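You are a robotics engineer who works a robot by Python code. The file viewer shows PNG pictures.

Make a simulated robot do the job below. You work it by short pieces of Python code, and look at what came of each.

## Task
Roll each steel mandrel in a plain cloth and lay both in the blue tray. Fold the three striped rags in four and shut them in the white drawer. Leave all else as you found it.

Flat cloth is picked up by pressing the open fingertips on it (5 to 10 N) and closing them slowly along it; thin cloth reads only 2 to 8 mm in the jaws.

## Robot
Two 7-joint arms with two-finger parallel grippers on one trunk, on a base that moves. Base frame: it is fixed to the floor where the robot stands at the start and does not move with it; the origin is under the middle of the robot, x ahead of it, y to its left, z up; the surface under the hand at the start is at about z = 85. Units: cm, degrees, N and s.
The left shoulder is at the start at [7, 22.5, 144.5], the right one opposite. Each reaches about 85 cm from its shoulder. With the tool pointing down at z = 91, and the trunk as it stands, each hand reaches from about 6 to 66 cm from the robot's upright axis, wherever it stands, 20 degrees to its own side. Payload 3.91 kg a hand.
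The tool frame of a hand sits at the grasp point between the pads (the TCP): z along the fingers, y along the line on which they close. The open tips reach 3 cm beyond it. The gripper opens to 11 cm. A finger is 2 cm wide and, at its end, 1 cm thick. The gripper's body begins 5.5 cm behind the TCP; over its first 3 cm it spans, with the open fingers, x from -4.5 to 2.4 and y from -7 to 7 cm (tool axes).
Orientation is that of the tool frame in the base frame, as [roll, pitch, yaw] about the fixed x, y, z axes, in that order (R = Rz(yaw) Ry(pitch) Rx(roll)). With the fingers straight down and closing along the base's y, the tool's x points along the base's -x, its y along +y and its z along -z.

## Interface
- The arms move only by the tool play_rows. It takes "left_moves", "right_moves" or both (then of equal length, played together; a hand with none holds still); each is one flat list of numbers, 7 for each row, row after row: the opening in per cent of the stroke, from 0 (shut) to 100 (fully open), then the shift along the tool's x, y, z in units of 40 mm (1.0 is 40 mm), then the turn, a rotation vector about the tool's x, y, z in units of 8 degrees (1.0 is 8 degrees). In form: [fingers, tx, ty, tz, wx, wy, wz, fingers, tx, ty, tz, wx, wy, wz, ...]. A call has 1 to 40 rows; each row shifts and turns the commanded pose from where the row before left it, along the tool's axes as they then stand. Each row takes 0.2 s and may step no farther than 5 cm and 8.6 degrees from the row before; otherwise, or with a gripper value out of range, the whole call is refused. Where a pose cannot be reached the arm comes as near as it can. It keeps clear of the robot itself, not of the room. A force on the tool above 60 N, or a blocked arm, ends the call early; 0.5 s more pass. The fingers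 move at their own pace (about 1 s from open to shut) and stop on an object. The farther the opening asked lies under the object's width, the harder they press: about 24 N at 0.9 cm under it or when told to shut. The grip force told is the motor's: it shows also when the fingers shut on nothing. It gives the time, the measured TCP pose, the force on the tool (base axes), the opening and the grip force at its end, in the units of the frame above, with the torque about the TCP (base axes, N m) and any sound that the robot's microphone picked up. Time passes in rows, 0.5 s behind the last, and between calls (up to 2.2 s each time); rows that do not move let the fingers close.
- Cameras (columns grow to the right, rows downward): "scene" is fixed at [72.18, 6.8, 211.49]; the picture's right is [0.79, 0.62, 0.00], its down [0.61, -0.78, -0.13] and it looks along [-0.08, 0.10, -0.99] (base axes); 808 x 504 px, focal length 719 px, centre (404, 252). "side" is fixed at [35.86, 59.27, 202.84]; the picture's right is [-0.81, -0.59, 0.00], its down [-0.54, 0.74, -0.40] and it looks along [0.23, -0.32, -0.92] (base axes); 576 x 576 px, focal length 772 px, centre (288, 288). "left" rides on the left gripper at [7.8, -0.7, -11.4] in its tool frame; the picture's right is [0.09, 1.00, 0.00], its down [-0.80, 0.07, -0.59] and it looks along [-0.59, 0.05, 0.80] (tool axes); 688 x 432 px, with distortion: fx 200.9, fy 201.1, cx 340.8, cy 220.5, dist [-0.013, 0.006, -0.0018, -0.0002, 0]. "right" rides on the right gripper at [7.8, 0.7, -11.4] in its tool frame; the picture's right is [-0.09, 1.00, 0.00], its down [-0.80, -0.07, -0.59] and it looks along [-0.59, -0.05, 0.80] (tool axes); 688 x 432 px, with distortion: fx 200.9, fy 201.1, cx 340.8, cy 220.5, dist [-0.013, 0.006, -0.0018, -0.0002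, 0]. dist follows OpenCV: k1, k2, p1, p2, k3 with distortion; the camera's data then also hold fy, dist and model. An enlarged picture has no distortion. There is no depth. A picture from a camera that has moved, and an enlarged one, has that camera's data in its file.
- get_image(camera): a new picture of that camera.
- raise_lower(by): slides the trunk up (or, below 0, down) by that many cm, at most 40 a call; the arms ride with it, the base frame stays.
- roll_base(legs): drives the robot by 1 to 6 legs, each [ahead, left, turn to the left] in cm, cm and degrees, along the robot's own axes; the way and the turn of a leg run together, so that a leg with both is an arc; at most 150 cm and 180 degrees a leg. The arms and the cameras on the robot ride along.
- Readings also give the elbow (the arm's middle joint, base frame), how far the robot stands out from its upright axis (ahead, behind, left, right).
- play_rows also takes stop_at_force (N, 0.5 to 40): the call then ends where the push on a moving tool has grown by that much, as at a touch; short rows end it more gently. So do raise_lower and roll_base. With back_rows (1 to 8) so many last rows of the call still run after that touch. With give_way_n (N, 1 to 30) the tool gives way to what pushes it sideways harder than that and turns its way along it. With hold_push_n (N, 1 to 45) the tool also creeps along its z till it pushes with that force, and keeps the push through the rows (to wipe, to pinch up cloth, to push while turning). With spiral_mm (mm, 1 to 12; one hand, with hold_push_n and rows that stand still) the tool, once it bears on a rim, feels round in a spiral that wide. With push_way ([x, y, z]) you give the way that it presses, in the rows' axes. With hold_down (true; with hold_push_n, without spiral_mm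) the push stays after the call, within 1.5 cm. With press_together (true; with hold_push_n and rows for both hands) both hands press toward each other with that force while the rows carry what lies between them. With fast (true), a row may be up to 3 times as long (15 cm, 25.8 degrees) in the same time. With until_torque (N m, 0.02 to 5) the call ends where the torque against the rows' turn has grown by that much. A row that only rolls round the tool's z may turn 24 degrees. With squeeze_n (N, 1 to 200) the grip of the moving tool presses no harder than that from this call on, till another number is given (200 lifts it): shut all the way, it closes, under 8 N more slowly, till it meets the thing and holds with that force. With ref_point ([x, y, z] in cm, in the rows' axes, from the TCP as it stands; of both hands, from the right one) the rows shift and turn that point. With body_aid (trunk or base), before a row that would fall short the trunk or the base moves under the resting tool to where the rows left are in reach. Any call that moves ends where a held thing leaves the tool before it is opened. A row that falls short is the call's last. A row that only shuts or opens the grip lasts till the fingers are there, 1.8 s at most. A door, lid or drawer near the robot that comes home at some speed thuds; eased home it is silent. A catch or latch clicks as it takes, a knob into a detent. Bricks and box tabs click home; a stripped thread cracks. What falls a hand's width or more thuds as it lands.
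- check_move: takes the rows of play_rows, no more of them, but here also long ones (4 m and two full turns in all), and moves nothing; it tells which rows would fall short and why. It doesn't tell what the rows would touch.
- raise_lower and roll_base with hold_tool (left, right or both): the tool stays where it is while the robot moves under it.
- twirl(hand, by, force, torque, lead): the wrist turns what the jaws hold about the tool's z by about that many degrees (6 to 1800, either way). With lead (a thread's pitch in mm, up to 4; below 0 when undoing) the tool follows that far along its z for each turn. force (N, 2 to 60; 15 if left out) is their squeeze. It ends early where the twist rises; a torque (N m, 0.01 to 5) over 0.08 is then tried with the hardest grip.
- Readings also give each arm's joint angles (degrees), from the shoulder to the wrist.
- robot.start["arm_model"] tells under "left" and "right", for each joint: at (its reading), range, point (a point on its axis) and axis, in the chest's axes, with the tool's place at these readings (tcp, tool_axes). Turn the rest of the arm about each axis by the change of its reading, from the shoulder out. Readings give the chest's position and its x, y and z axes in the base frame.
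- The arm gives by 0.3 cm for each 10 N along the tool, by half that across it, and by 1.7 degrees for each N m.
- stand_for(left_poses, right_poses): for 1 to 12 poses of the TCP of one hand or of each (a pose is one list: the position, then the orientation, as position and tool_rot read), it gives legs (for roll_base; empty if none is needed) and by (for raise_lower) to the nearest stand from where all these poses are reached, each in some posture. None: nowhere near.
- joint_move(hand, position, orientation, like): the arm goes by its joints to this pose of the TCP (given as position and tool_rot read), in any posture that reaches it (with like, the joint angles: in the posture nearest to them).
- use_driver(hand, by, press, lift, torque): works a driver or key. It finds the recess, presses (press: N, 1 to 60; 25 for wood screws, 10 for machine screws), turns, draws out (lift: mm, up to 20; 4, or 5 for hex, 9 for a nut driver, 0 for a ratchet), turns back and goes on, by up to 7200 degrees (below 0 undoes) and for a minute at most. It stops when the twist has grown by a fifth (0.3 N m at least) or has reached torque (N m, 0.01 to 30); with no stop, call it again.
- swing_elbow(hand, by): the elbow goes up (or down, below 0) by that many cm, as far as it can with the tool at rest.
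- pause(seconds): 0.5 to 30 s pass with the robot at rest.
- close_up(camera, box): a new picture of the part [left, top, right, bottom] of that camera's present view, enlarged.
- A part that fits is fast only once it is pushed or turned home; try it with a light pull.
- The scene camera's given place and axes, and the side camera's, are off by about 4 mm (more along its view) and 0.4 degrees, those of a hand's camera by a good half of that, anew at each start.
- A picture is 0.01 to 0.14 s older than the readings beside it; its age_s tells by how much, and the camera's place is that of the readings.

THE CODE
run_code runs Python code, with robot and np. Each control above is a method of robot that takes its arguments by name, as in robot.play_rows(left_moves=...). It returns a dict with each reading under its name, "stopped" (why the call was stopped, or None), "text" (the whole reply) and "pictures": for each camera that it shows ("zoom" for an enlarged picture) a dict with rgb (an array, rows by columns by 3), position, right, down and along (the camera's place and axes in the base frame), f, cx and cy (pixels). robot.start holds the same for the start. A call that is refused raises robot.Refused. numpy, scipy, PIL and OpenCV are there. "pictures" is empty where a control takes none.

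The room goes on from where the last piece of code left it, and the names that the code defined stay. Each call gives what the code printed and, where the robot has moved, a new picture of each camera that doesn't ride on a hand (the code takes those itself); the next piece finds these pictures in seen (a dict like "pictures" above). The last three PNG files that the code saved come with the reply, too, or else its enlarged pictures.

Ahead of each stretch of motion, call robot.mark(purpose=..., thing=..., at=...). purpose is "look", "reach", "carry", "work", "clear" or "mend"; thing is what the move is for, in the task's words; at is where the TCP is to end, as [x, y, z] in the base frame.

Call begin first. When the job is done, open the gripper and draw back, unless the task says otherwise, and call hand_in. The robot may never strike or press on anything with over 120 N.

Request:
begin()

```text
The code runs in /workdir/runs/start0.
time_s: 0.0
left_position: [42.01, 31.51, 104.0]
left_tool_rot: [180.0, 0.0, 179.8]
left_ft_force: [0.0, 0.0, 0.0]
left_moment: [0.0, 0.0, 0.0]
left_gripper_width: 10.99
left_finger_force: 0.2
left_joint angles: [74.1, 64.5, -97.0, 103.2, -70.5, -11.6, 127.0]
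left_elbow: [21.1, 48.7, 140.2]
right_position: [36.92, -6.71, 106.0]
right_tool_rot: [180.0, -0.1, 180.0]
right_ft_force: [0.0, 0.0, 0.0]
right_moment: [0.0, 0.0, 0.0]
right_gripper_width: 10.99
right_finger_force: 0.0
right_joint angles: [-6.3, 0.0, -24.7, 116.0, -7.6, -110.4, 31.8]
right_elbow: [5.5, -21.6, 114.5]
trunk travel left (down, up): [-94.0, 0.0]
robot x, y, heading: [0.02, 0.2, -0.0]
stands out: [49.0, 26.0, 56.0, 28.0]
chest position: [0.43, 0.21, 144.48]
chest axes: [[1.0, 0.0, -0.003], [0.0, 1.0, -0.0015], [0.003, 0.0015, 1.0]]
at 0 s; pictures: scene, side
```

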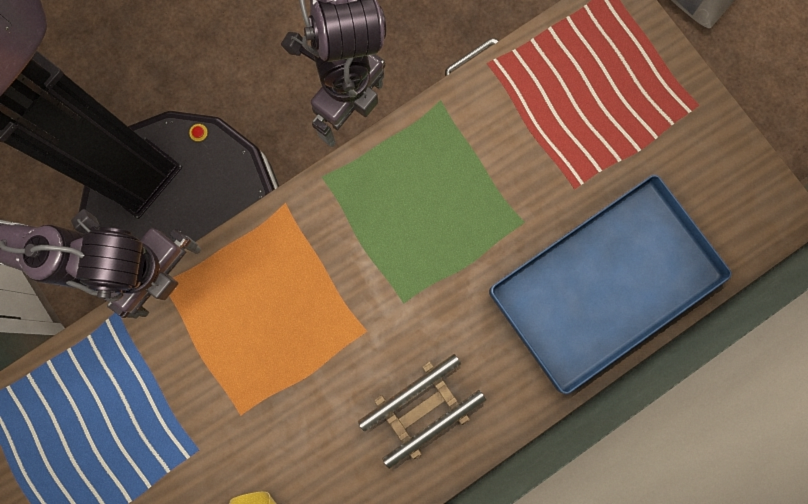

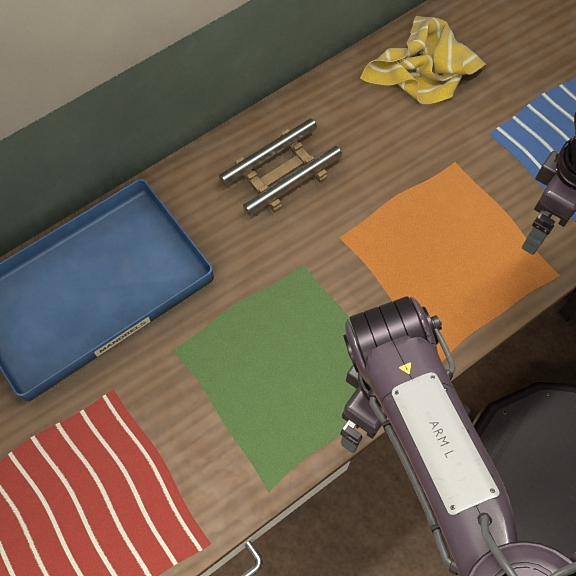

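```python
from PIL import Image
import cv2, json
print(robot.start.keys())
for k,v in robot.start.items():
    if k not in('pictures','text'): print(k,v)
for c,p in robot.start['pictures'].items():
    print(c,{k:(v.shape if k=='rgb' else v) for k,v in p.items()})
L=robot.get_image(camera='left'); R=robot.get_image(camera='right')
print(L['text']); 
for c,p in L['pictures'].items():
    print(c,{k:(v.shape if k=='rgb' else v) for k,v in p.items()})
Image.fromarray(L['pictures']['left']['rgb']).resize((1376,864),Image.LANCZOS).save('l.png')
Image.fromarray(R['pictures']['right']['rgb']).resize((1376,864),Image.LANCZOS).save('r.png')
```

```text
dict_keys(['stopped', 'text', 'time_s', 'left_position', 'left_tool_rot', 'left_ft_force', 'left_moment', 'left_gripper_width', 'left_finger_force', 'left_joint angles', 'left_elbow', 'right_position', 'right_tool_rot', 'right_ft_force', 'right_moment', 'right_gripper_width', 'right_finger_force', 'right_joint angles', 'right_elbow', 'trunk travel left (down, up)', 'robot x, y, heading', 'stands out', 'chest position', 'chest axes', 'pictures', 'arm_model'])
stopped None
time_s 0.0
left_position [42.01, 31.51, 104.0]
left_tool_rot [180.0, 0.0, 179.8]
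left_ft_force [0.0, 0.0, 0.0]
left_moment [0.0, 0.0, 0.0]
left_gripper_width 10.99
left_finger_force 0.2
left_joint angles [74.1, 64.5, -97.0, 103.2, -70.5, -11.6, 127.0]
left_elbow [21.1, 48.7, 140.2]
right_position [36.92, -6.71, 106.0]
right_tool_rot [180.0, -0.1, 180.0]
right_ft_force [0.0, 0.0, 0.0]
right_moment [0.0, 0.0, 0.0]
right_gripper_width 10.99
right_finger_force 0.0
right_joint angles [-6.3, 0.0, -24.7, 116.0, -7.6, -110.4, 31.8]
right_elbow [5.5, -21.6, 114.5]
trunk travel left (down, up) [-94.0, 0.0]
robot x, y, heading [0.02, 0.2, -0.0]
stands out [49.0, 26.0, 56.0, 28.0]
chest position [0.43, 0.21, 144.48]
chest axes [[1.0, 0.0, -0.003], [0.0, 1.0, -0.0015], [0.003, 0.0015, 1.0]]
arm_model {'left': {'at': [74.06, 64.49, -96.98, 103.24, -70.47, -11.6, 127.04], 'range': [[-66.0, 170.0], [-23.0, 147.0], [-147.0, 147.0], [2.0, 144.0], [-84.0, 84.0], [-115.0, 115.0], [-172.0, 172.0]], 'point': [[6.57, 15.29, 0.06], [6.57, 22.29, 0.07], [10.3, 30.41, -0.97], [20.66, 48.51, -4.12], [42.14, 32.33, -13.77], [41.27, 31.15, -21.13], [41.31, 31.17, -26.63]], 'axis': [[0.0, -1.0, -0.0015], [0.2717, -0.0014, 0.9624], [-0.4145, -0.9027, 0.1157], [-0.3752, 0.0537, -0.9254], [-0.5934, -0.7808, 0.1953], [-0.7965, 0.6046, -0.0032], [-0.0061, -0.0028, 1.0]], 'slides': [False, False, False, False, False, False, False], 'tcp': [41.39, 31.21, -40.13], 'tool_axes': [[-1.0, 0.0028, -0.0061], [0.0028, 1.0, 0.0028], [0.0061, 0.0028, -1.0]]}, 'right': {'at': [-6.28, -0.03, -24.73, 116.02, -7.59, -110.41, 31.77], 'range': [[-66.0, 170.0], [-23.0, 147.0], [-147.0, 147.0], [2.0, 144.0], [-84.0, 84.0], [-115.0, 115.0], [-172.0, 172.0]], 'point': [[6.57, -15.71, 0.02], [6.57, -22.71, 0.01], [5.61, -22.7, -8.94], [5.18, -21.82, -30.02], [30.24, -10.75, -21.91], [36.21, -7.06, -19.26],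 [36.23, -7.05, -24.76]], 'axis': [[0.0, -1.0, -0.0015], [-0.9943, -0.0002, 0.1065], [-0.1065, 0.002, -0.9943], [0.416, -0.9082, -0.0464], [0.3004, 0.1854, -0.9356], [0.5257, -0.8506, 0.0003], [0.004, 0.0021, -1.0]], 'slides': [False, False, False, False, False, False, False], 'tcp': [36.29, -7.02, -38.26], 'tool_axes': [[-1.0, 0.0008, -0.004], [0.0008, 1.0, 0.0021], [0.004, 0.0021, -1.0]]}}
scene {'position': array([ 72.18,   6.8 , 211.49]), 'right': array([0.7858, 0.6185, 0.    ]), 'down': array([ 0.613 , -0.7788, -0.1331]), 'along': array([-0.0823,  0.1046, -0.9911]), 'f': 719.1, 'cx': 404.0, 'cy': 252.0, 'age_s': 0.04, 'rgb': (504, 808, 3)}
right {'position': array([ 29.19,  -6.07, 117.47]), 'right': array([ 0.0892,  0.996 , -0.0011]), 'down': array([ 0.8019, -0.0711,  0.5932]), 'along': array([ 0.5908, -0.0538, -0.805 ]), 'f': 200.9, 'cx': 340.8, 'cy': 220.5, 'fy': 201.1, 'dist': array([-0.013 ,  0.006 , -0.0018, -0.0002,  0.    ]), 'model': 'radial', 'age_s': 0.04, 'rgb': (432, 688, 3)}
left {'position': array([ 34.17,  30.83, 115.33]), 'right': array([-8.510e-02,  9.964e-01, -3.000e-04]), 'down': array([0.8009, 0.0686, 0.5949]), 'along': array([ 0.5927,  0.0503, -0.8038]), 'f': 200.9, 'cx': 340.8, 'cy': 220.5, 'fy': 201.1, 'dist': array([-0.013 ,  0.006 , -0.0018, -0.0002,  0.    ]), 'model': 'radial', 'age_s': 0.02, 'rgb': (432, 688, 3)}
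side {'position': array([ 35.86,  59.27, 202.84]), 'right': array([-0.8081, -0.589 ,  0.    ]), 'down': array([-0.5402,  0.7411, -0.3987]), 'along': array([ 0.2349, -0.3222, -0.9171]), 'f': 772.5, 'cx': 288.0, 'cy': 288.0, 'age_s': 0.036, 'rgb': (576, 576, 3)}
taken
left {'position': array([ 34.17,  30.83, 115.33]), 'right': array([-8.510e-02,  9.964e-01, -3.000e-04]), 'down': array([0.8009, 0.0686, 0.5949]), 'along': array([ 0.5927,  0.0503, -0.8038]), 'f': 200.9, 'cx': 340.8, 'cy': 220.5, 'fy': 201.1, 'dist': array([-0.013 ,  0.006 , -0.0018, -0.0002,  0.    ]), 'model': 'radial', 'age_s': 0.02, 'rgb': (432, 688, 3)}
at 0 s; pictures: l.png, r.png
```

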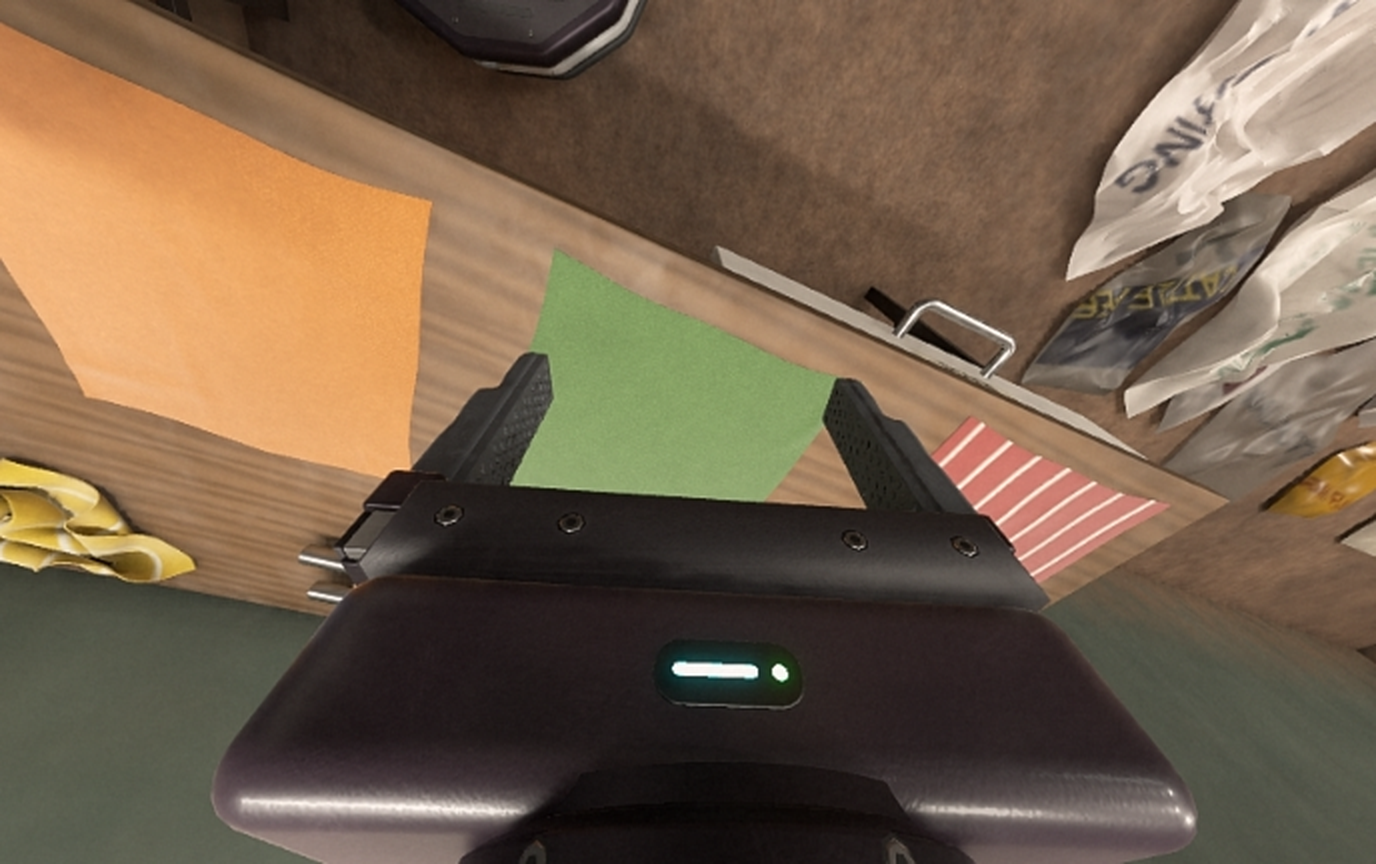

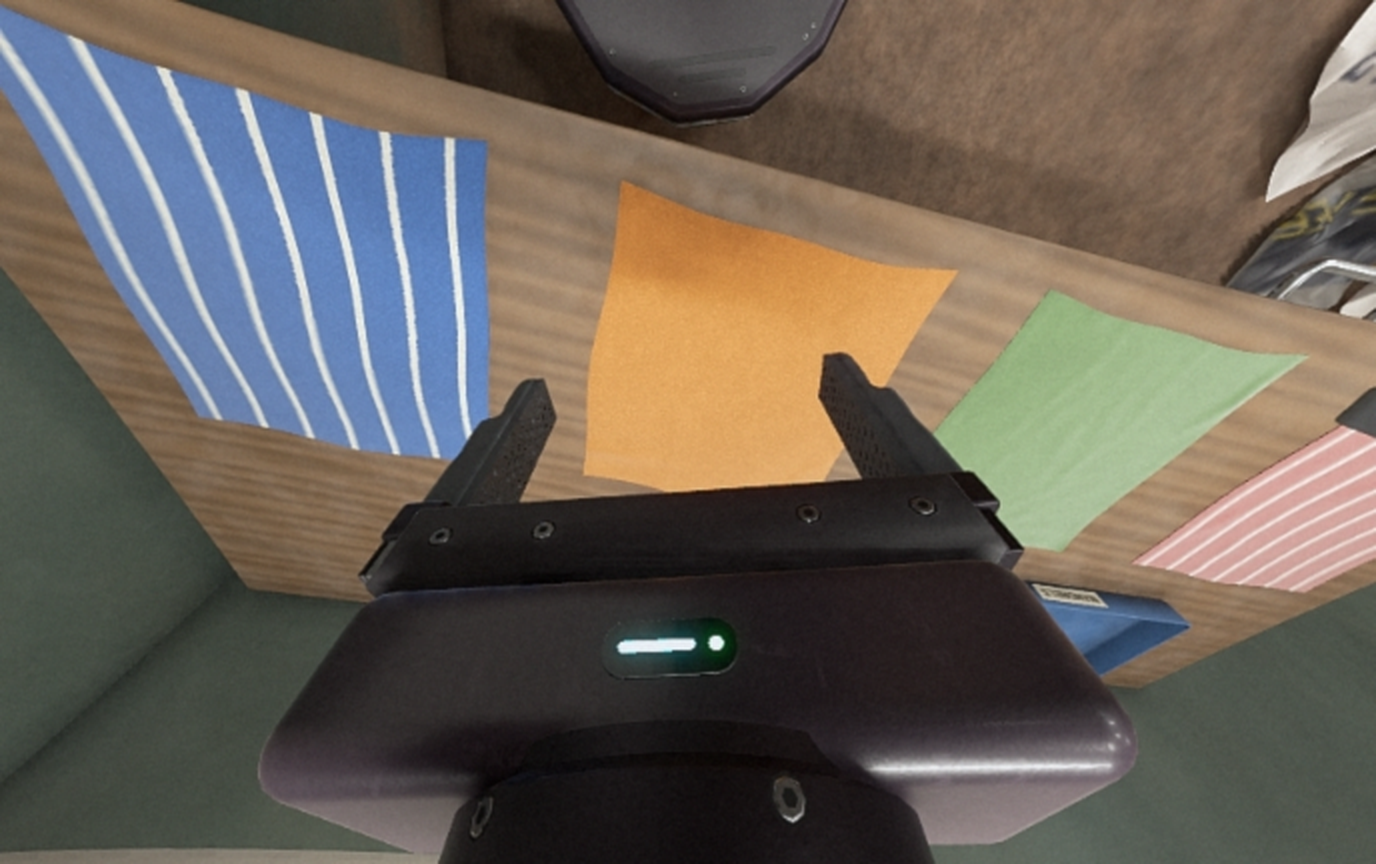

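```python
from scipy.spatial.transform import Rotation as Rot
def ray(p,u,v):
    if 'dist' in p:
        K=np.array([[p['f'],0,p['cx']],[0,p['fy'],p['cy']],[0,0,1]])
        x,y=cv2.undistortPoints(np.array([[[u,v]]],float),K,np.array(p['dist'],float))[0,0]
    else: x,y=(u-p['cx'])/p['f'],(v-p['cy'])/p['f']
    return p['along']+x*p['right']+y*p['down']
def onz(p,u,v,z=85):
    d=ray(p,u,v); return p['position']+d*(z-p['position'][2])/d[2]
def proj(p,P):
    P=np.asarray(P,float); d=P-p['position']
    Z=d@p['along']; x=d@p['right']/Z; y=d@p['down']/Z
    if 'dist' in p:
        k1,k2,p1,p2,k3=p['dist']; r2=x*x+y*y; s=1+k1*r2+k2*r2*r2+k3*r2**3
        x,y=x*s+2*p1*x*y+p2*(r2+2*x*x), y*s+p1*(r2+2*y*y)+2*p2*x*y
    u=p['cx']+p['f']*x; v=p['cy']+p.get('fy',p['f'])*y
    u=np.where(Z>0,u,-1e4); v=np.where(Z>0,v,-1e4)
    return np.stack([u,v],-1)
def tri(obs):
    A=np.zeros((3,3));b=np.zeros(3)
    for p,u,v in obs:
        d=ray(p,u,v);d=d/np.linalg.norm(d);M=np.eye(3)-np.outer(d,d);A+=M;b+=M@p['position']
    X=np.linalg.solve(A,b)
    return X,[float(np.linalg.norm(np.cross(X-p['position'],ray(p,u,v)/np.linalg.norm(ray(p,u,v))))) for p,u,v in obs]
S0=robot.start['pictures']; sc=S0['scene']; sd=S0['side']; l0=L['pictures']['left']; r0=R['pictures']['right']
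pts={'orange NL':((287,204),None,(431/2,201/2),(957/2,270/2)),
'orange FL':((366,330),(340,238),None,None),
'orange FR':((241,415),(455,162),(84/2,396/2),(584/2,474/2)),
'orange NR':((170,296),(559,274),None,(623/2,181/2)),
'green NL':((442,100),(269,492),None,(1308/2,356/2)),
'green NR':((323,177),None,(556/2,249/2),(1052/2,290/2)),
'green FL':((524,221),(175,351),None,None),
'green FR':((404,302),(304,266),None,None),
'red NR':((488,64),(209,546),(972/2,416/2),None),
'red FR':((575,188),(114,390),None,(1134/2,564/2)),
'blue FL':((199,453),(491,135),None,None)}
for k,o in pts.items():
    ob=[(p,*uv) for p,uv in zip((sc,sd,l0,r0),o) if uv]
    X,e=tri(ob); print(k,X.round(1),np.round(e,2),[onz(*x)[:2].round(1) for x in ob])
print('edge',onz(sc,0,371),onz(sc,270,191),onz(sc,560,0))
print('far edge',onz(sc,447,503),onz(sc,807,245))
print('left edge',onz(sc,660,0),onz(sc,807,187))
print('edge r',onz(r0,140/2,0),onz(r0,1230/2,285/2), 'far R',onz(r0,245/2,586/2),'far L',onz(r0,1138/2,687/2),onz(r0,0,265/2))
print('corner l',onz(l0,1228/2,499/2))
```

```text
orange NL [39.1 14.3 84.1] [0.62 0.39 0.41] [array([39.8, 14. ]), array([38.5, 14.8]), array([38.7, 14.3])]
orange FL [64.7  5.1 84.5] [0.29 0.29] [array([65. ,  5.2]), array([64.3,  5.1])]
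orange FR [ 56.7 -19.5  84.8] [0.45 0.34 0.29 0.37] [array([ 57.1, -19.5]), array([ 56.4, -19.6]), array([ 56.3, -19.4]), array([ 56.5, -19. ])]
orange NR [ 31.6 -11.8  81.5] [1.48 1.35 1.25] [array([ 34.1, -11.5]), array([ 30.8, -11. ]), array([ 30.8, -10.3])]
green NL [49.2 46.5 84.8] [0.6  0.4  0.31] [array([49.8, 46.5]), array([48.8, 46.4]), array([48.9, 46.6])]
green NR [41.2 22.3 84.3] [0.57 0.3  0.39] [array([41.8, 21.8]), array([40.8, 22.6]), array([40.9, 22.2])]
green FL [74.7 37.6 84.6] [0.43 0.43] [array([75.1, 37.8]), array([74.2, 37.5])]
green FR [66.8 13.  84.3] [0.43 0.43] [array([67.2, 13.2]), array([66.2, 13. ])]
red NR [51.6 57.7 85.1] [0.84 0.35 0.69] [array([52.2, 57.1]), array([51.2, 57.6]), array([51.5, 58.6])]
red FR [78.1 48.3 85.2] [0.52 0.35 0.33] [array([78.6, 48.3]), array([77.9, 48.1]), array([78.3, 49. ])]
blue FL [ 54.8 -29.7  82.8] [0.53 0.53] [array([ 55.6, -28.8]), array([ 54.1, -28.4])]
edge [ 19.45148278 -39.61480875  85.        ] [35.93887373 13.95329845 85.        ] [55.21807586 75.33101865 85.        ]
far edge [93.95999345 -9.07938979 85.        ] [117.17755463  65.43173115  85.        ]
left edge [69.85321576 86.85027804 85.        ] [111.28328274  74.18997585  85.        ]
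edge r [ 20.45032353 -35.31165463  85.        ] [41.87710555 35.81575578 85.        ] far R [ 72.69870935 -70.80385496  85.        ] far L [117.19842596  71.05062693  85.        ] [ 32.29532698 -57.91751545  85.        ]
corner l [59.38067583 91.04711851 85.        ]
at 0 s; pictures: none, as the robot has not moved
```

```python
def zoom(cam,box,name=None):
    r=robot.close_up(camera=cam,box=[int(b) for b in box]); p=r['pictures']['zoom']
    if name: Image.fromarray(p['rgb']).save(name)
    return p
z1=zoom('scene',[340,335,510,485],'z1.png'); z2=zoom('side',[200,95,365,235],'z2.png'); z3=zoom('side',[350,0,500,120],'z3.png')
for z in (z1,z2,z3): print({k:(v.shape if k=='rgb' else v) for k,v in z.items()})
```

```text
{'position': array([ 72.18,   6.8 , 211.49]), 'right': array([0.7858, 0.6185, 0.    ]), 'down': array([ 0.613 , -0.7788, -0.1331]), 'along': array([-0.0823,  0.1046, -0.9911]), 'f': 2416.0, 'cx': 333.4, 'cy': -278.9, 'age_s': 0.04, 'rgb': (504, 808, 3)}
{'position': array([ 35.86,  59.27, 202.84]), 'right': array([-0.8081, -0.589 ,  0.    ]), 'down': array([-0.5402,  0.7411, -0.3987]), 'along': array([ 0.2349, -0.3222, -0.9171]), 'f': 2696.6, 'cx': 307.2, 'cy': 717.4, 'age_s': 0.036, 'rgb': (576, 576, 3)}
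{'position': array([ 35.86,  59.27, 202.84]), 'right': array([-0.8081, -0.589 ,  0.    ]), 'down': array([-0.5402,  0.7411, -0.3987]), 'along': array([ 0.2349, -0.3222, -0.9171]), 'f': 2966.3, 'cx': -238.1, 'cy': 1105.9, 'age_s': 0.036, 'rgb': (576, 576, 3)}
at 0 s; pictures: z1.png, z2.png, z3.png
```

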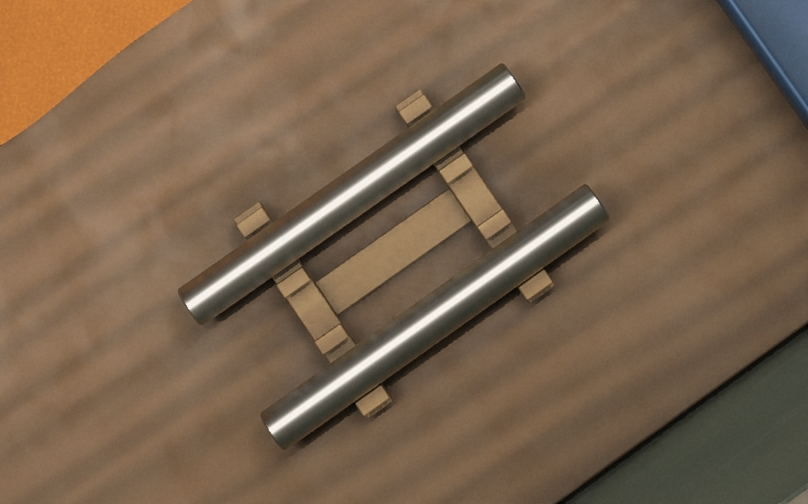

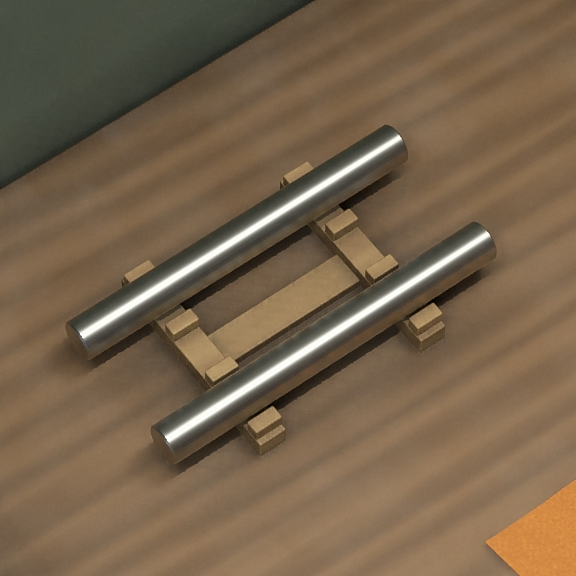

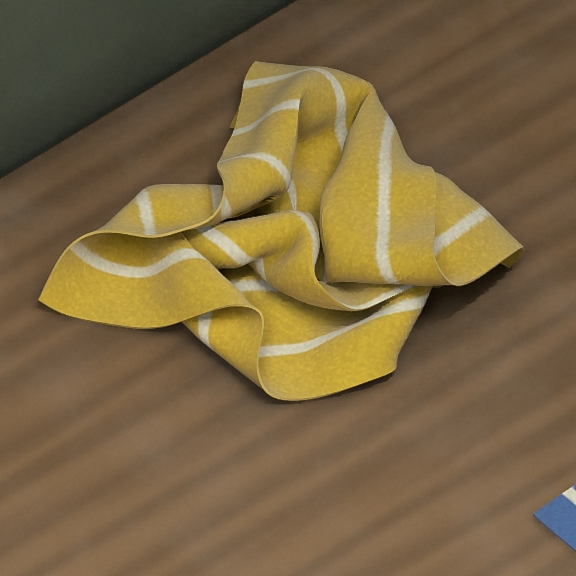

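```python
TH=np.radians(-17.3)
EU=np.array([np.cos(TH),np.sin(TH),0]); EV=np.array([-np.sin(TH),np.cos(TH),0]); EZ=np.array([0,0,1.])
RT=np.stack([EU,EV,EZ],1)
def W(u,v=None,z=None):
    if v is None: return np.asarray(u,float)@RT.T
    return RT@np.array([u,v,z],float)
def T(P): return np.asarray(P,float)@RT
def ortho(p,u0,u1,v0,v1,z=85,s=8,grid=5):
    # picture: up = +u, right = -v
    us=u1-(np.arange(int((u1-u0)*s))+.5)/s; vs=v1-(np.arange(int((v1-v0)*s))+.5)/s
    V,U=np.meshgrid(vs,us); P=W(np.stack([U,V,np.full_like(U,z)],-1))
    uv=proj(p,P).astype(np.float32)
    im=cv2.remap(p['rgb'],uv[...,0],uv[...,1],cv2.INTER_CUBIC)
    if grid:
        ov=im.copy()
        for u in np.arange(np.ceil(u0/grid)*grid,u1,grid):
            y=int((u1-u)*s); cv2.line(ov,(0,y),(im.shape[1],y),(255,255,255),1)
        for v in np.arange(np.ceil(v0/grid)*grid,v1,grid):
            x=int((v1-v)*s); cv2.line(ov,(x,0),(x,im.shape[0]),(255,255,255),1)
        im=cv2.addWeighted(ov,.25,im,.75,0)
        for u in np.arange(np.ceil(u0/grid)*grid,u1,grid):
            y=int((u1-u)*s); cv2.putText(im,'%g'%u,(2,y+4),0,.4,(255,255,0),1,cv2.LINE_AA)
        for v in np.arange(np.ceil(v0/grid)*grid,v1,grid):
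            x=int((v1-v)*s); cv2.putText(im,'%g'%v,(x-8,12),0,.4,(255,255,0),1,cv2.LINE_AA)
    return im
def save(im,n): Image.fromarray(im).save(n)
save(ortho(sc,10,100,-55,115),'o1.png'); save(ortho(sd,10,100,-55,115),'o2.png'); save(ortho(r0,10,100,-55,115),'o3.png')
```

```text
at 0 s; pictures: o1.png, o2.png, o3.png
```

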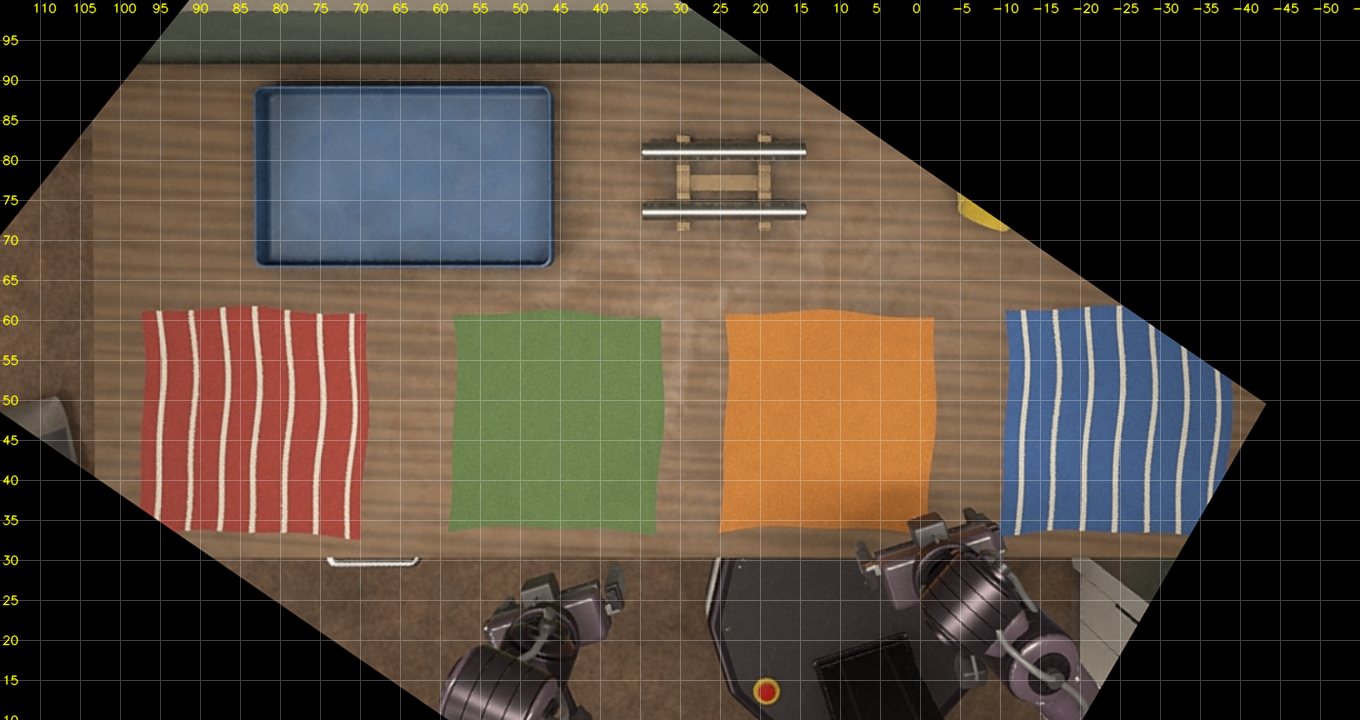

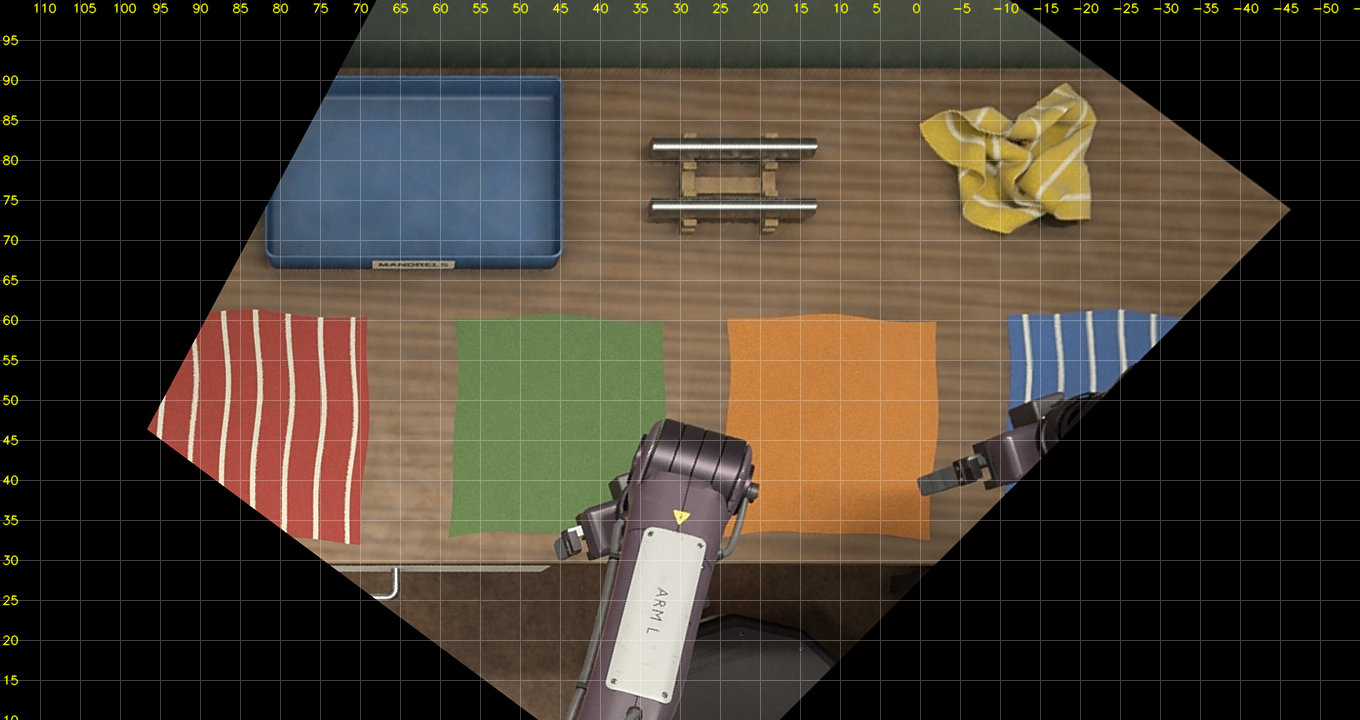

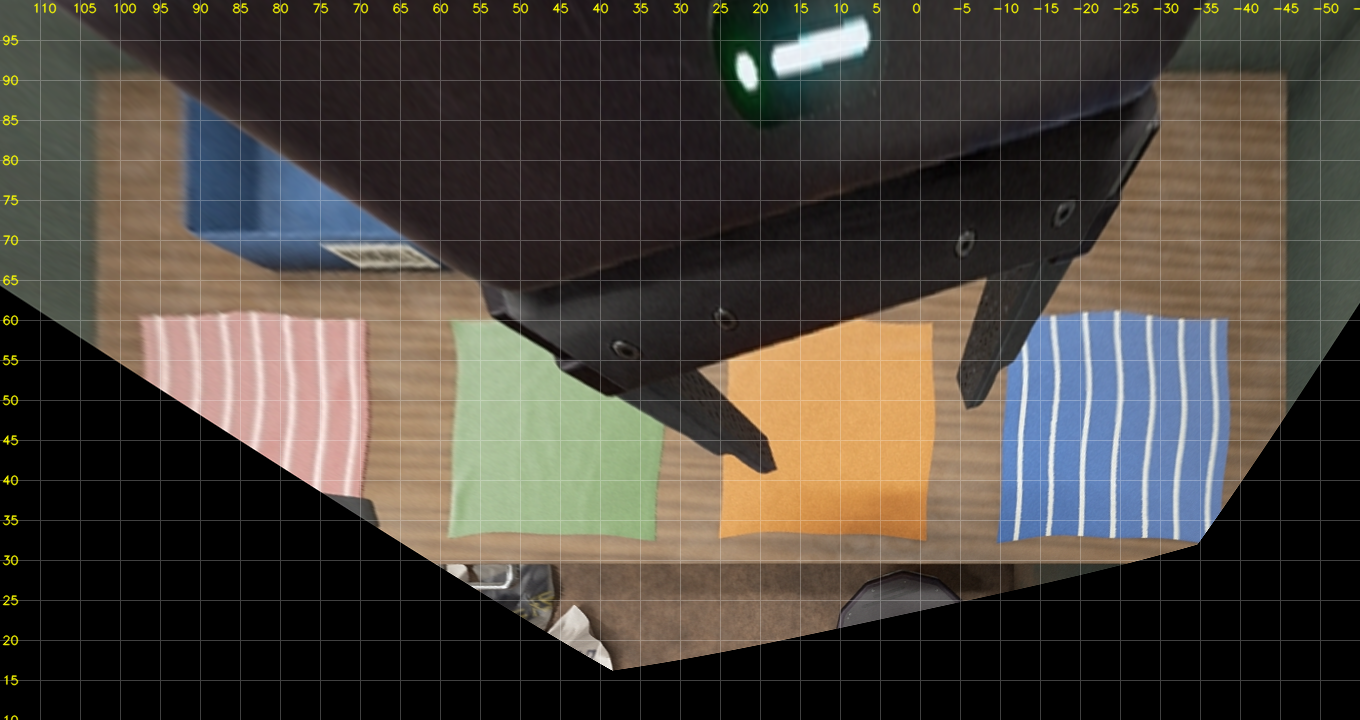

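```python
save(ortho(l0,-80,110,-100,220,z=0,s=4,grid=10),'o1.png'); save(ortho(r0,-80,110,-100,220,z=0,s=4,grid=10),'o2.png'); save(ortho(sc,-80,110,-100,220,z=0,s=4,grid=10),'o3.png')
```

```text
at 0 s; pictures: o1.png, o2.png, o3.png
```

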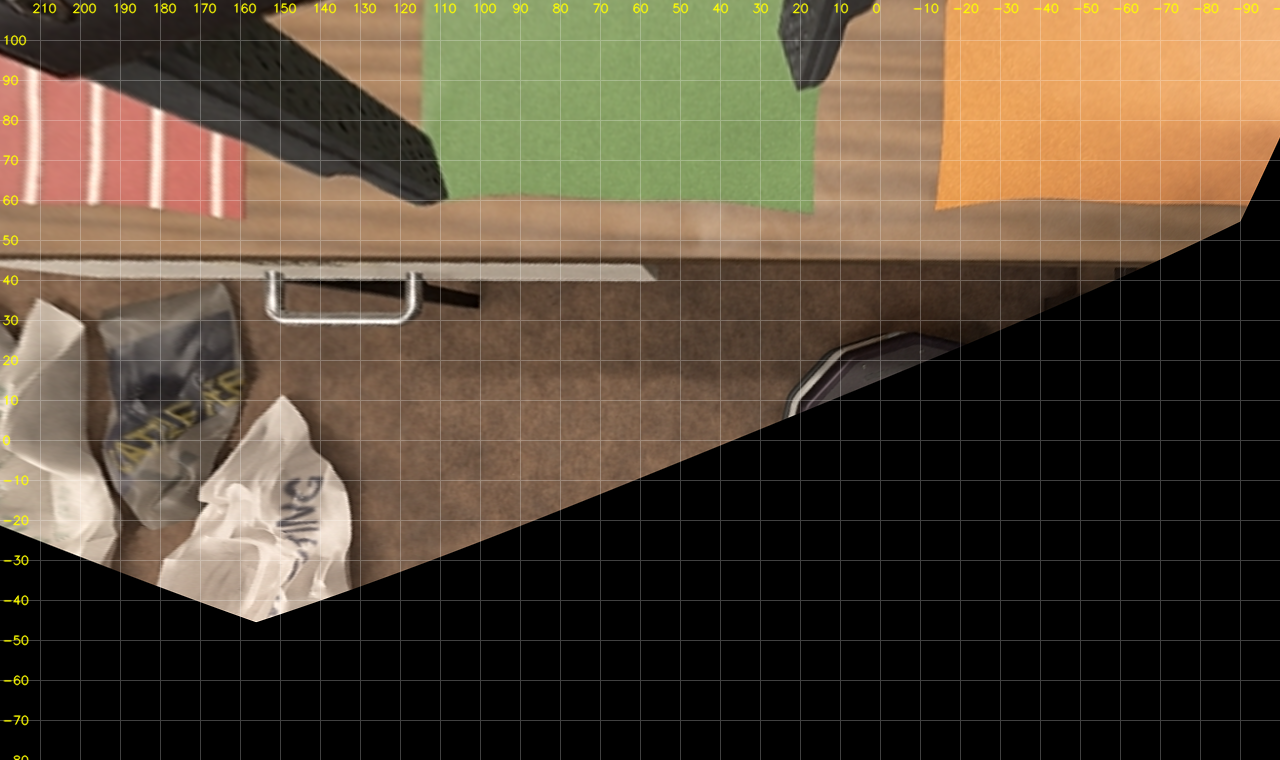

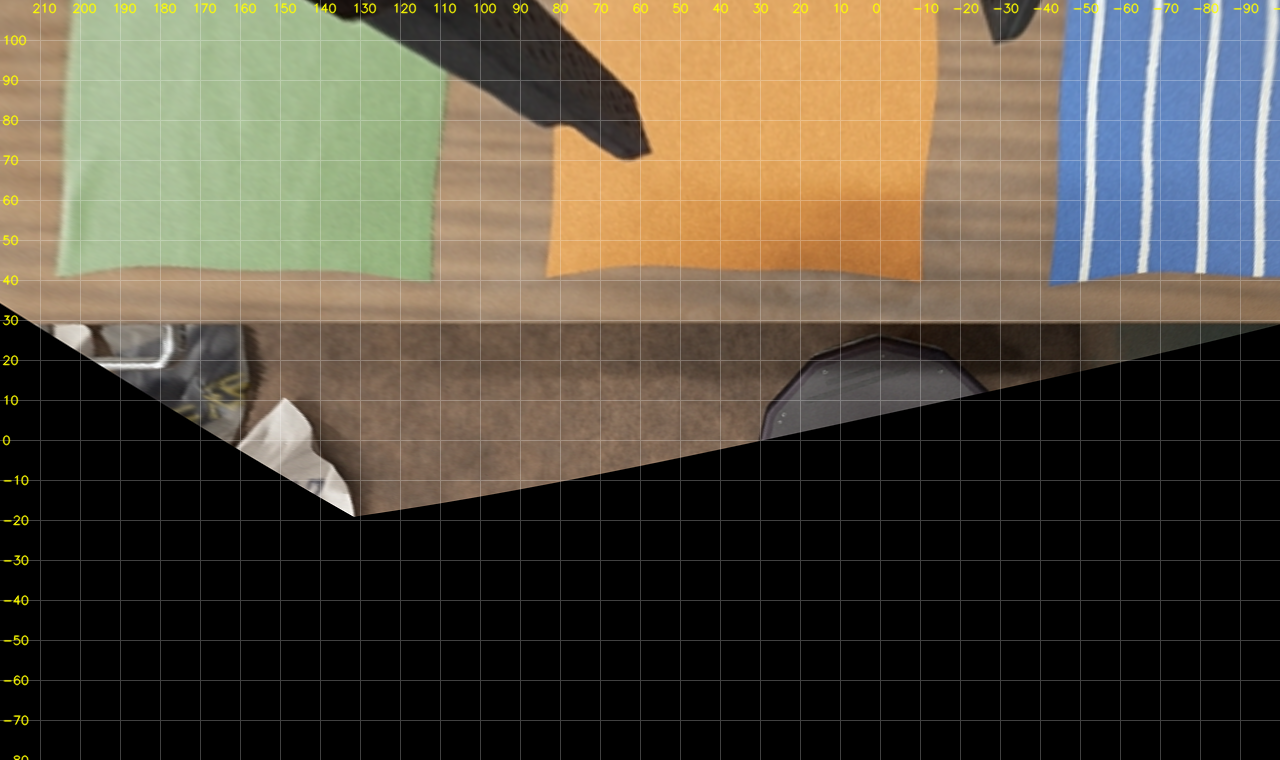

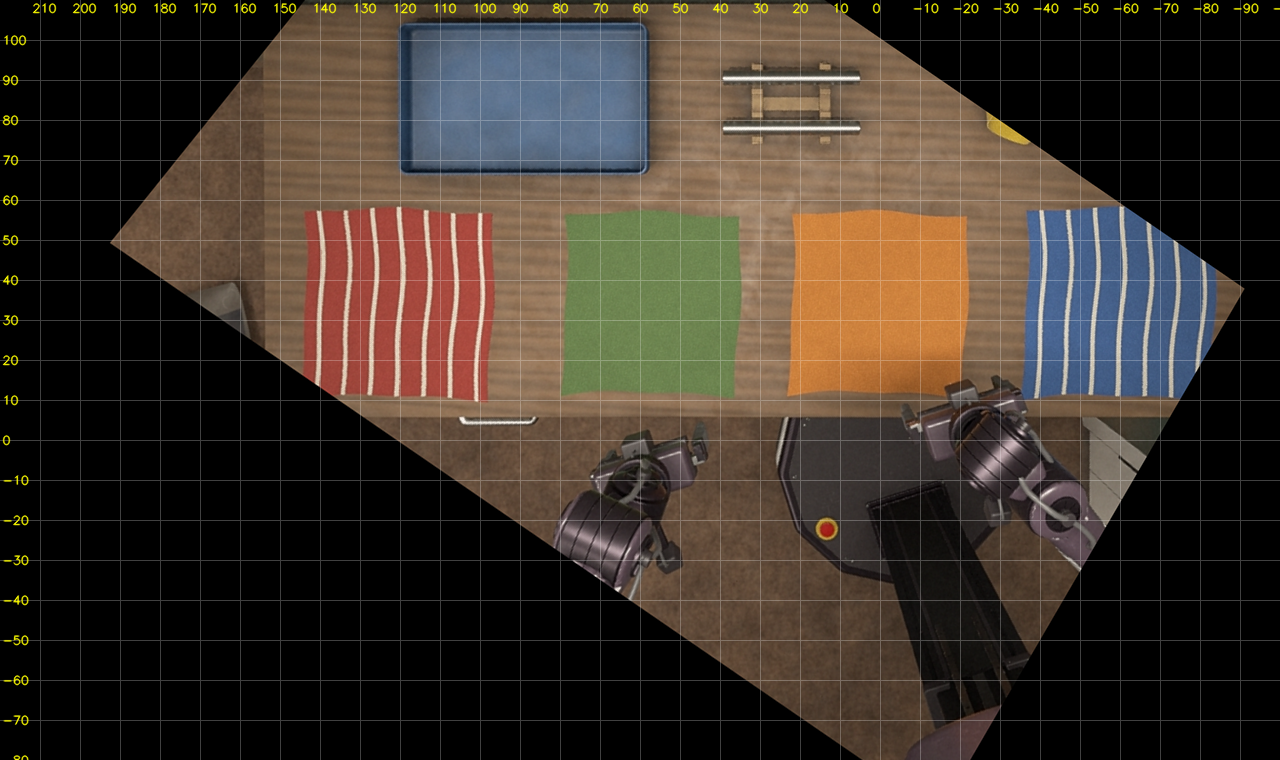

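```python
z4=zoom('left',[340,100,630,280],'z1.png'); z5=zoom('side',[160,440,380,576],'z2.png'); z6=zoom('scene',[0,200,240,400],'z3.png')
```

```text
at 0 s; pictures: z1.png, z2.png, z3.png
```

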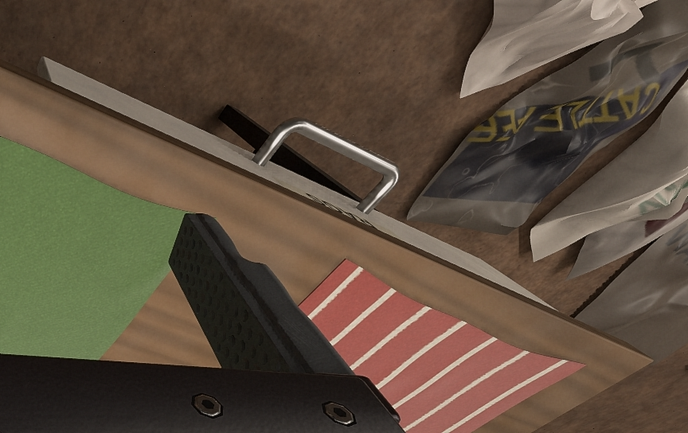

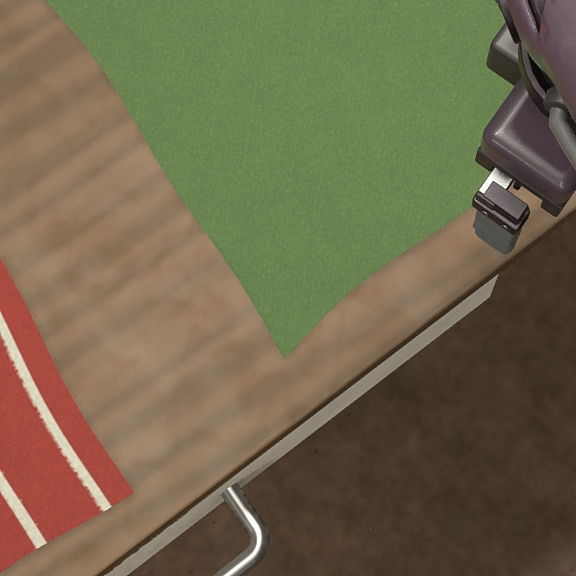

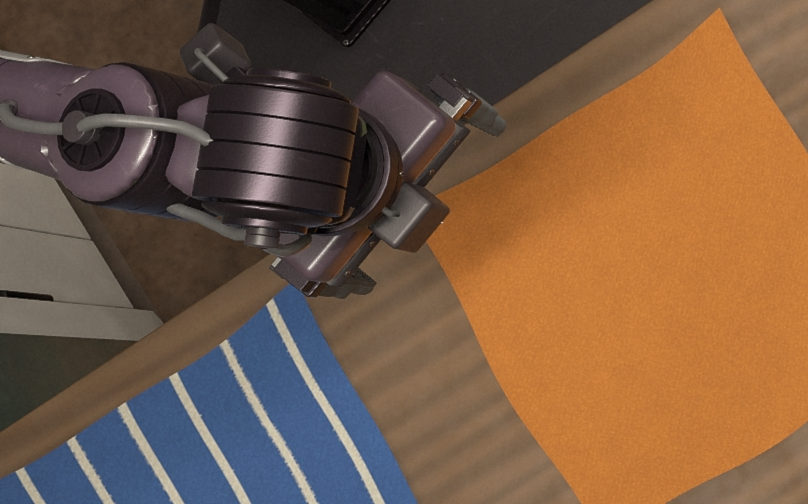

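```python
za=zoom('side',[355,15,451,111],'z1.png'); zb=zoom('side',[400,10,496,106],'z2.png'); zc=zoom('left',[0,210,130,310],'z3.png')
```

```text
at 0 s; pictures: z1.png, z2.png, z3.png
```

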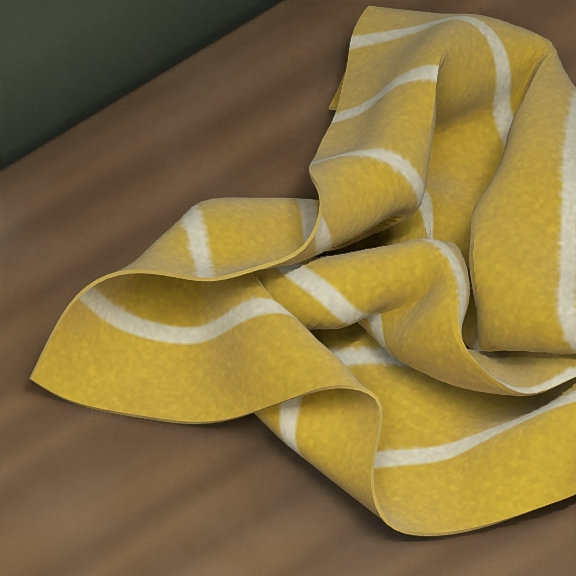

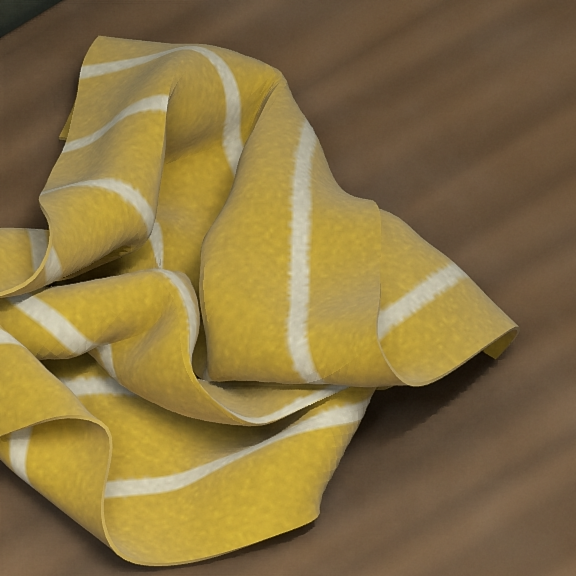

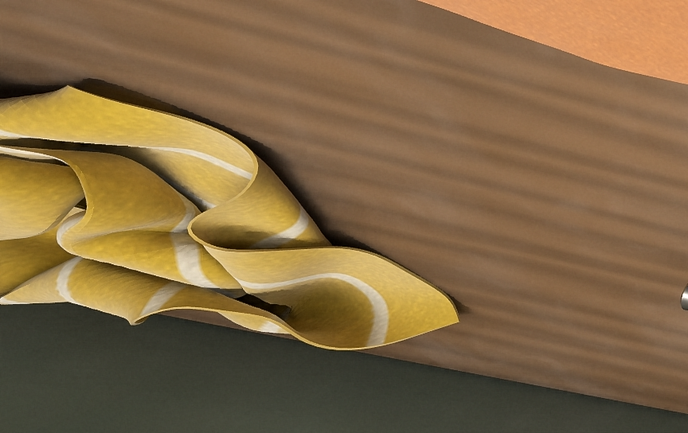

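```python
import os
print(os.cpu_count())
CAM0={'scene':sc,'side':sd,'left':l0,'right':r0}
corn={'rNR':(32.3,70,-1,-1),'rFR':(60.5,69.2,1,-1),'rFL':(60.7,97.3,1,1),'rNL':(33,97.3,-1,1),'gNL':(33,59,-1,1),'gNR':(32.7,33,-1,-1),'gFL':(60.3,58.4,1,1),'gFR':(60,32.3,1,-1),
'oNL':(32.8,25,-1,1),'oNR':(32.6,-1,-1,-1),'oFL':(60.3,24.3,1,1),'oFR':(59.8,-1.8,1,-1),'bNL':(32.3,-10,-1,1),'bFL':(60.7,-10.8,1,1),'bFR':(60.3,-38.4,1,-1)}
vis={'scene':'rNR rFR rFL gNL gNR gFL gFR oNL oFL oFR bFL','side':'rNR rFR gNL gFL gFR oNR oFL oFR bFL','left':'rNR rNL gNR oNL oFR','right':'rFR rFL gNL gNR gFL oNL oNR oFR bNL bFR'}
OBS=[];tiles=[]
for c,names in vis.items():
    p=CAM0[c]
    for n in names.split():
        u,v,su,sv=corn[n]; px=proj(p,W(u,v,85)); H,Wd=p['rgb'].shape[:2]
        hw=30; x0=int(np.clip(px[0]-hw,0,Wd-2*hw)); y0=int(np.clip(px[1]-hw,0,H-2*hw))
        z=zoom(c,[x0,y0,x0+2*hw,y0+2*hw])
        s=30; im=ortho(z,u-2,u+2,v-2,v+2,s=s,grid=0)
        lab=cv2.cvtColor(cv2.GaussianBlur(im,(0,0),1),cv2.COLOR_RGB2LAB).astype(float)
        def at(du,dv): 
            y=int((2-du)*s);x=int((2-dv)*s);return lab[y-3:y+4,x-3:x+4].reshape(-1,3).mean(0)
        a=at(-su*1.3,-sv*1.0); b=at(su*1.3,sv*1.3); w=np.array([.3,1,1])
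        m=(np.linalg.norm((lab-a)*w,axis=2)<np.linalg.norm((lab-b)*w,axis=2)).astype(np.uint8)
        m=cv2.morphologyEx(m,cv2.MORPH_OPEN,np.ones((3,3)))
        nl,lb=cv2.connectedComponents(m); m=lb==lb[int((2+su*1.3)*s),int((2+sv*1.0)*s)]
        ys,xs=np.nonzero(m); U=u+2-(ys+.5)/s; V=v+2-(xs+.5)/s; k=np.argmax(su*U+sv*V)
        cv2.circle(im,(int(xs[k]),int(ys[k])),3,(0,0,0),1); cv2.putText(im,c[:2]+n,(2,12),0,.4,(255,255,255)); tiles.append(im)
        OBS.append((c,n,proj(p,W(U[k],V[k],85)),(round(U[k],2),round(V[k],2))))
while len(tiles)%9: tiles.append(tiles[0]*0)
save(np.vstack([np.hstack(tiles[i:i+9]) for i in range(0,len(tiles),9)]),'t.png')
for n in corn: print(n,[(o[0],tuple(map(float,o[3]))) for o in OBS if o[1]==n])
```

```text
2
rNR [('scene', (32.65, 69.95)), ('side', (31.85, 69.88)), ('left', (31.88, 70.92))]
rFR [('scene', (60.88, 69.28)), ('side', (60.22, 69.12)), ('right', (60.15, 69.52))]
rFL [('scene', (61.15, 97.35)), ('right', (60.42, 97.62))]
rNL [('left', (32.78, 97.35))]
gNL [('scene', (33.58, 58.98)), ('side', (32.78, 58.92)), ('right', (32.75, 59.12))]
gNR [('scene', (33.25, 33.02)), ('left', (32.22, 33.58)), ('right', (32.45, 33.22))]
gFL [('scene', (60.72, 58.38)), ('side', (60.12, 58.12)), ('right', (60.15, 58.82))]
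gFR [('scene', (60.42, 32.35)), ('side', (59.65, 32.08))]
oNL [('scene', (33.58, 25.05)), ('left', (32.48, 25.58)), ('right', (32.78, 25.22))]
oNR [('side', (32.38, -1.22)), ('right', (32.48, -0.75))]
oFL [('scene', (60.75, 24.35)), ('side', (60.05, 24.05))]
oFR [('scene', (60.38, -1.68)), ('side', (59.65, -1.98)), ('left', (59.48, -1.65)), ('right', (59.65, -1.45))]
bNL [('right', (32.18, -9.58))]
bFL [('scene', (61.22, -10.65)), ('side', (60.52, -10.98))]
bFR [('right', (60.18, -38.38))]
at 0 s; pictures: t.png
```

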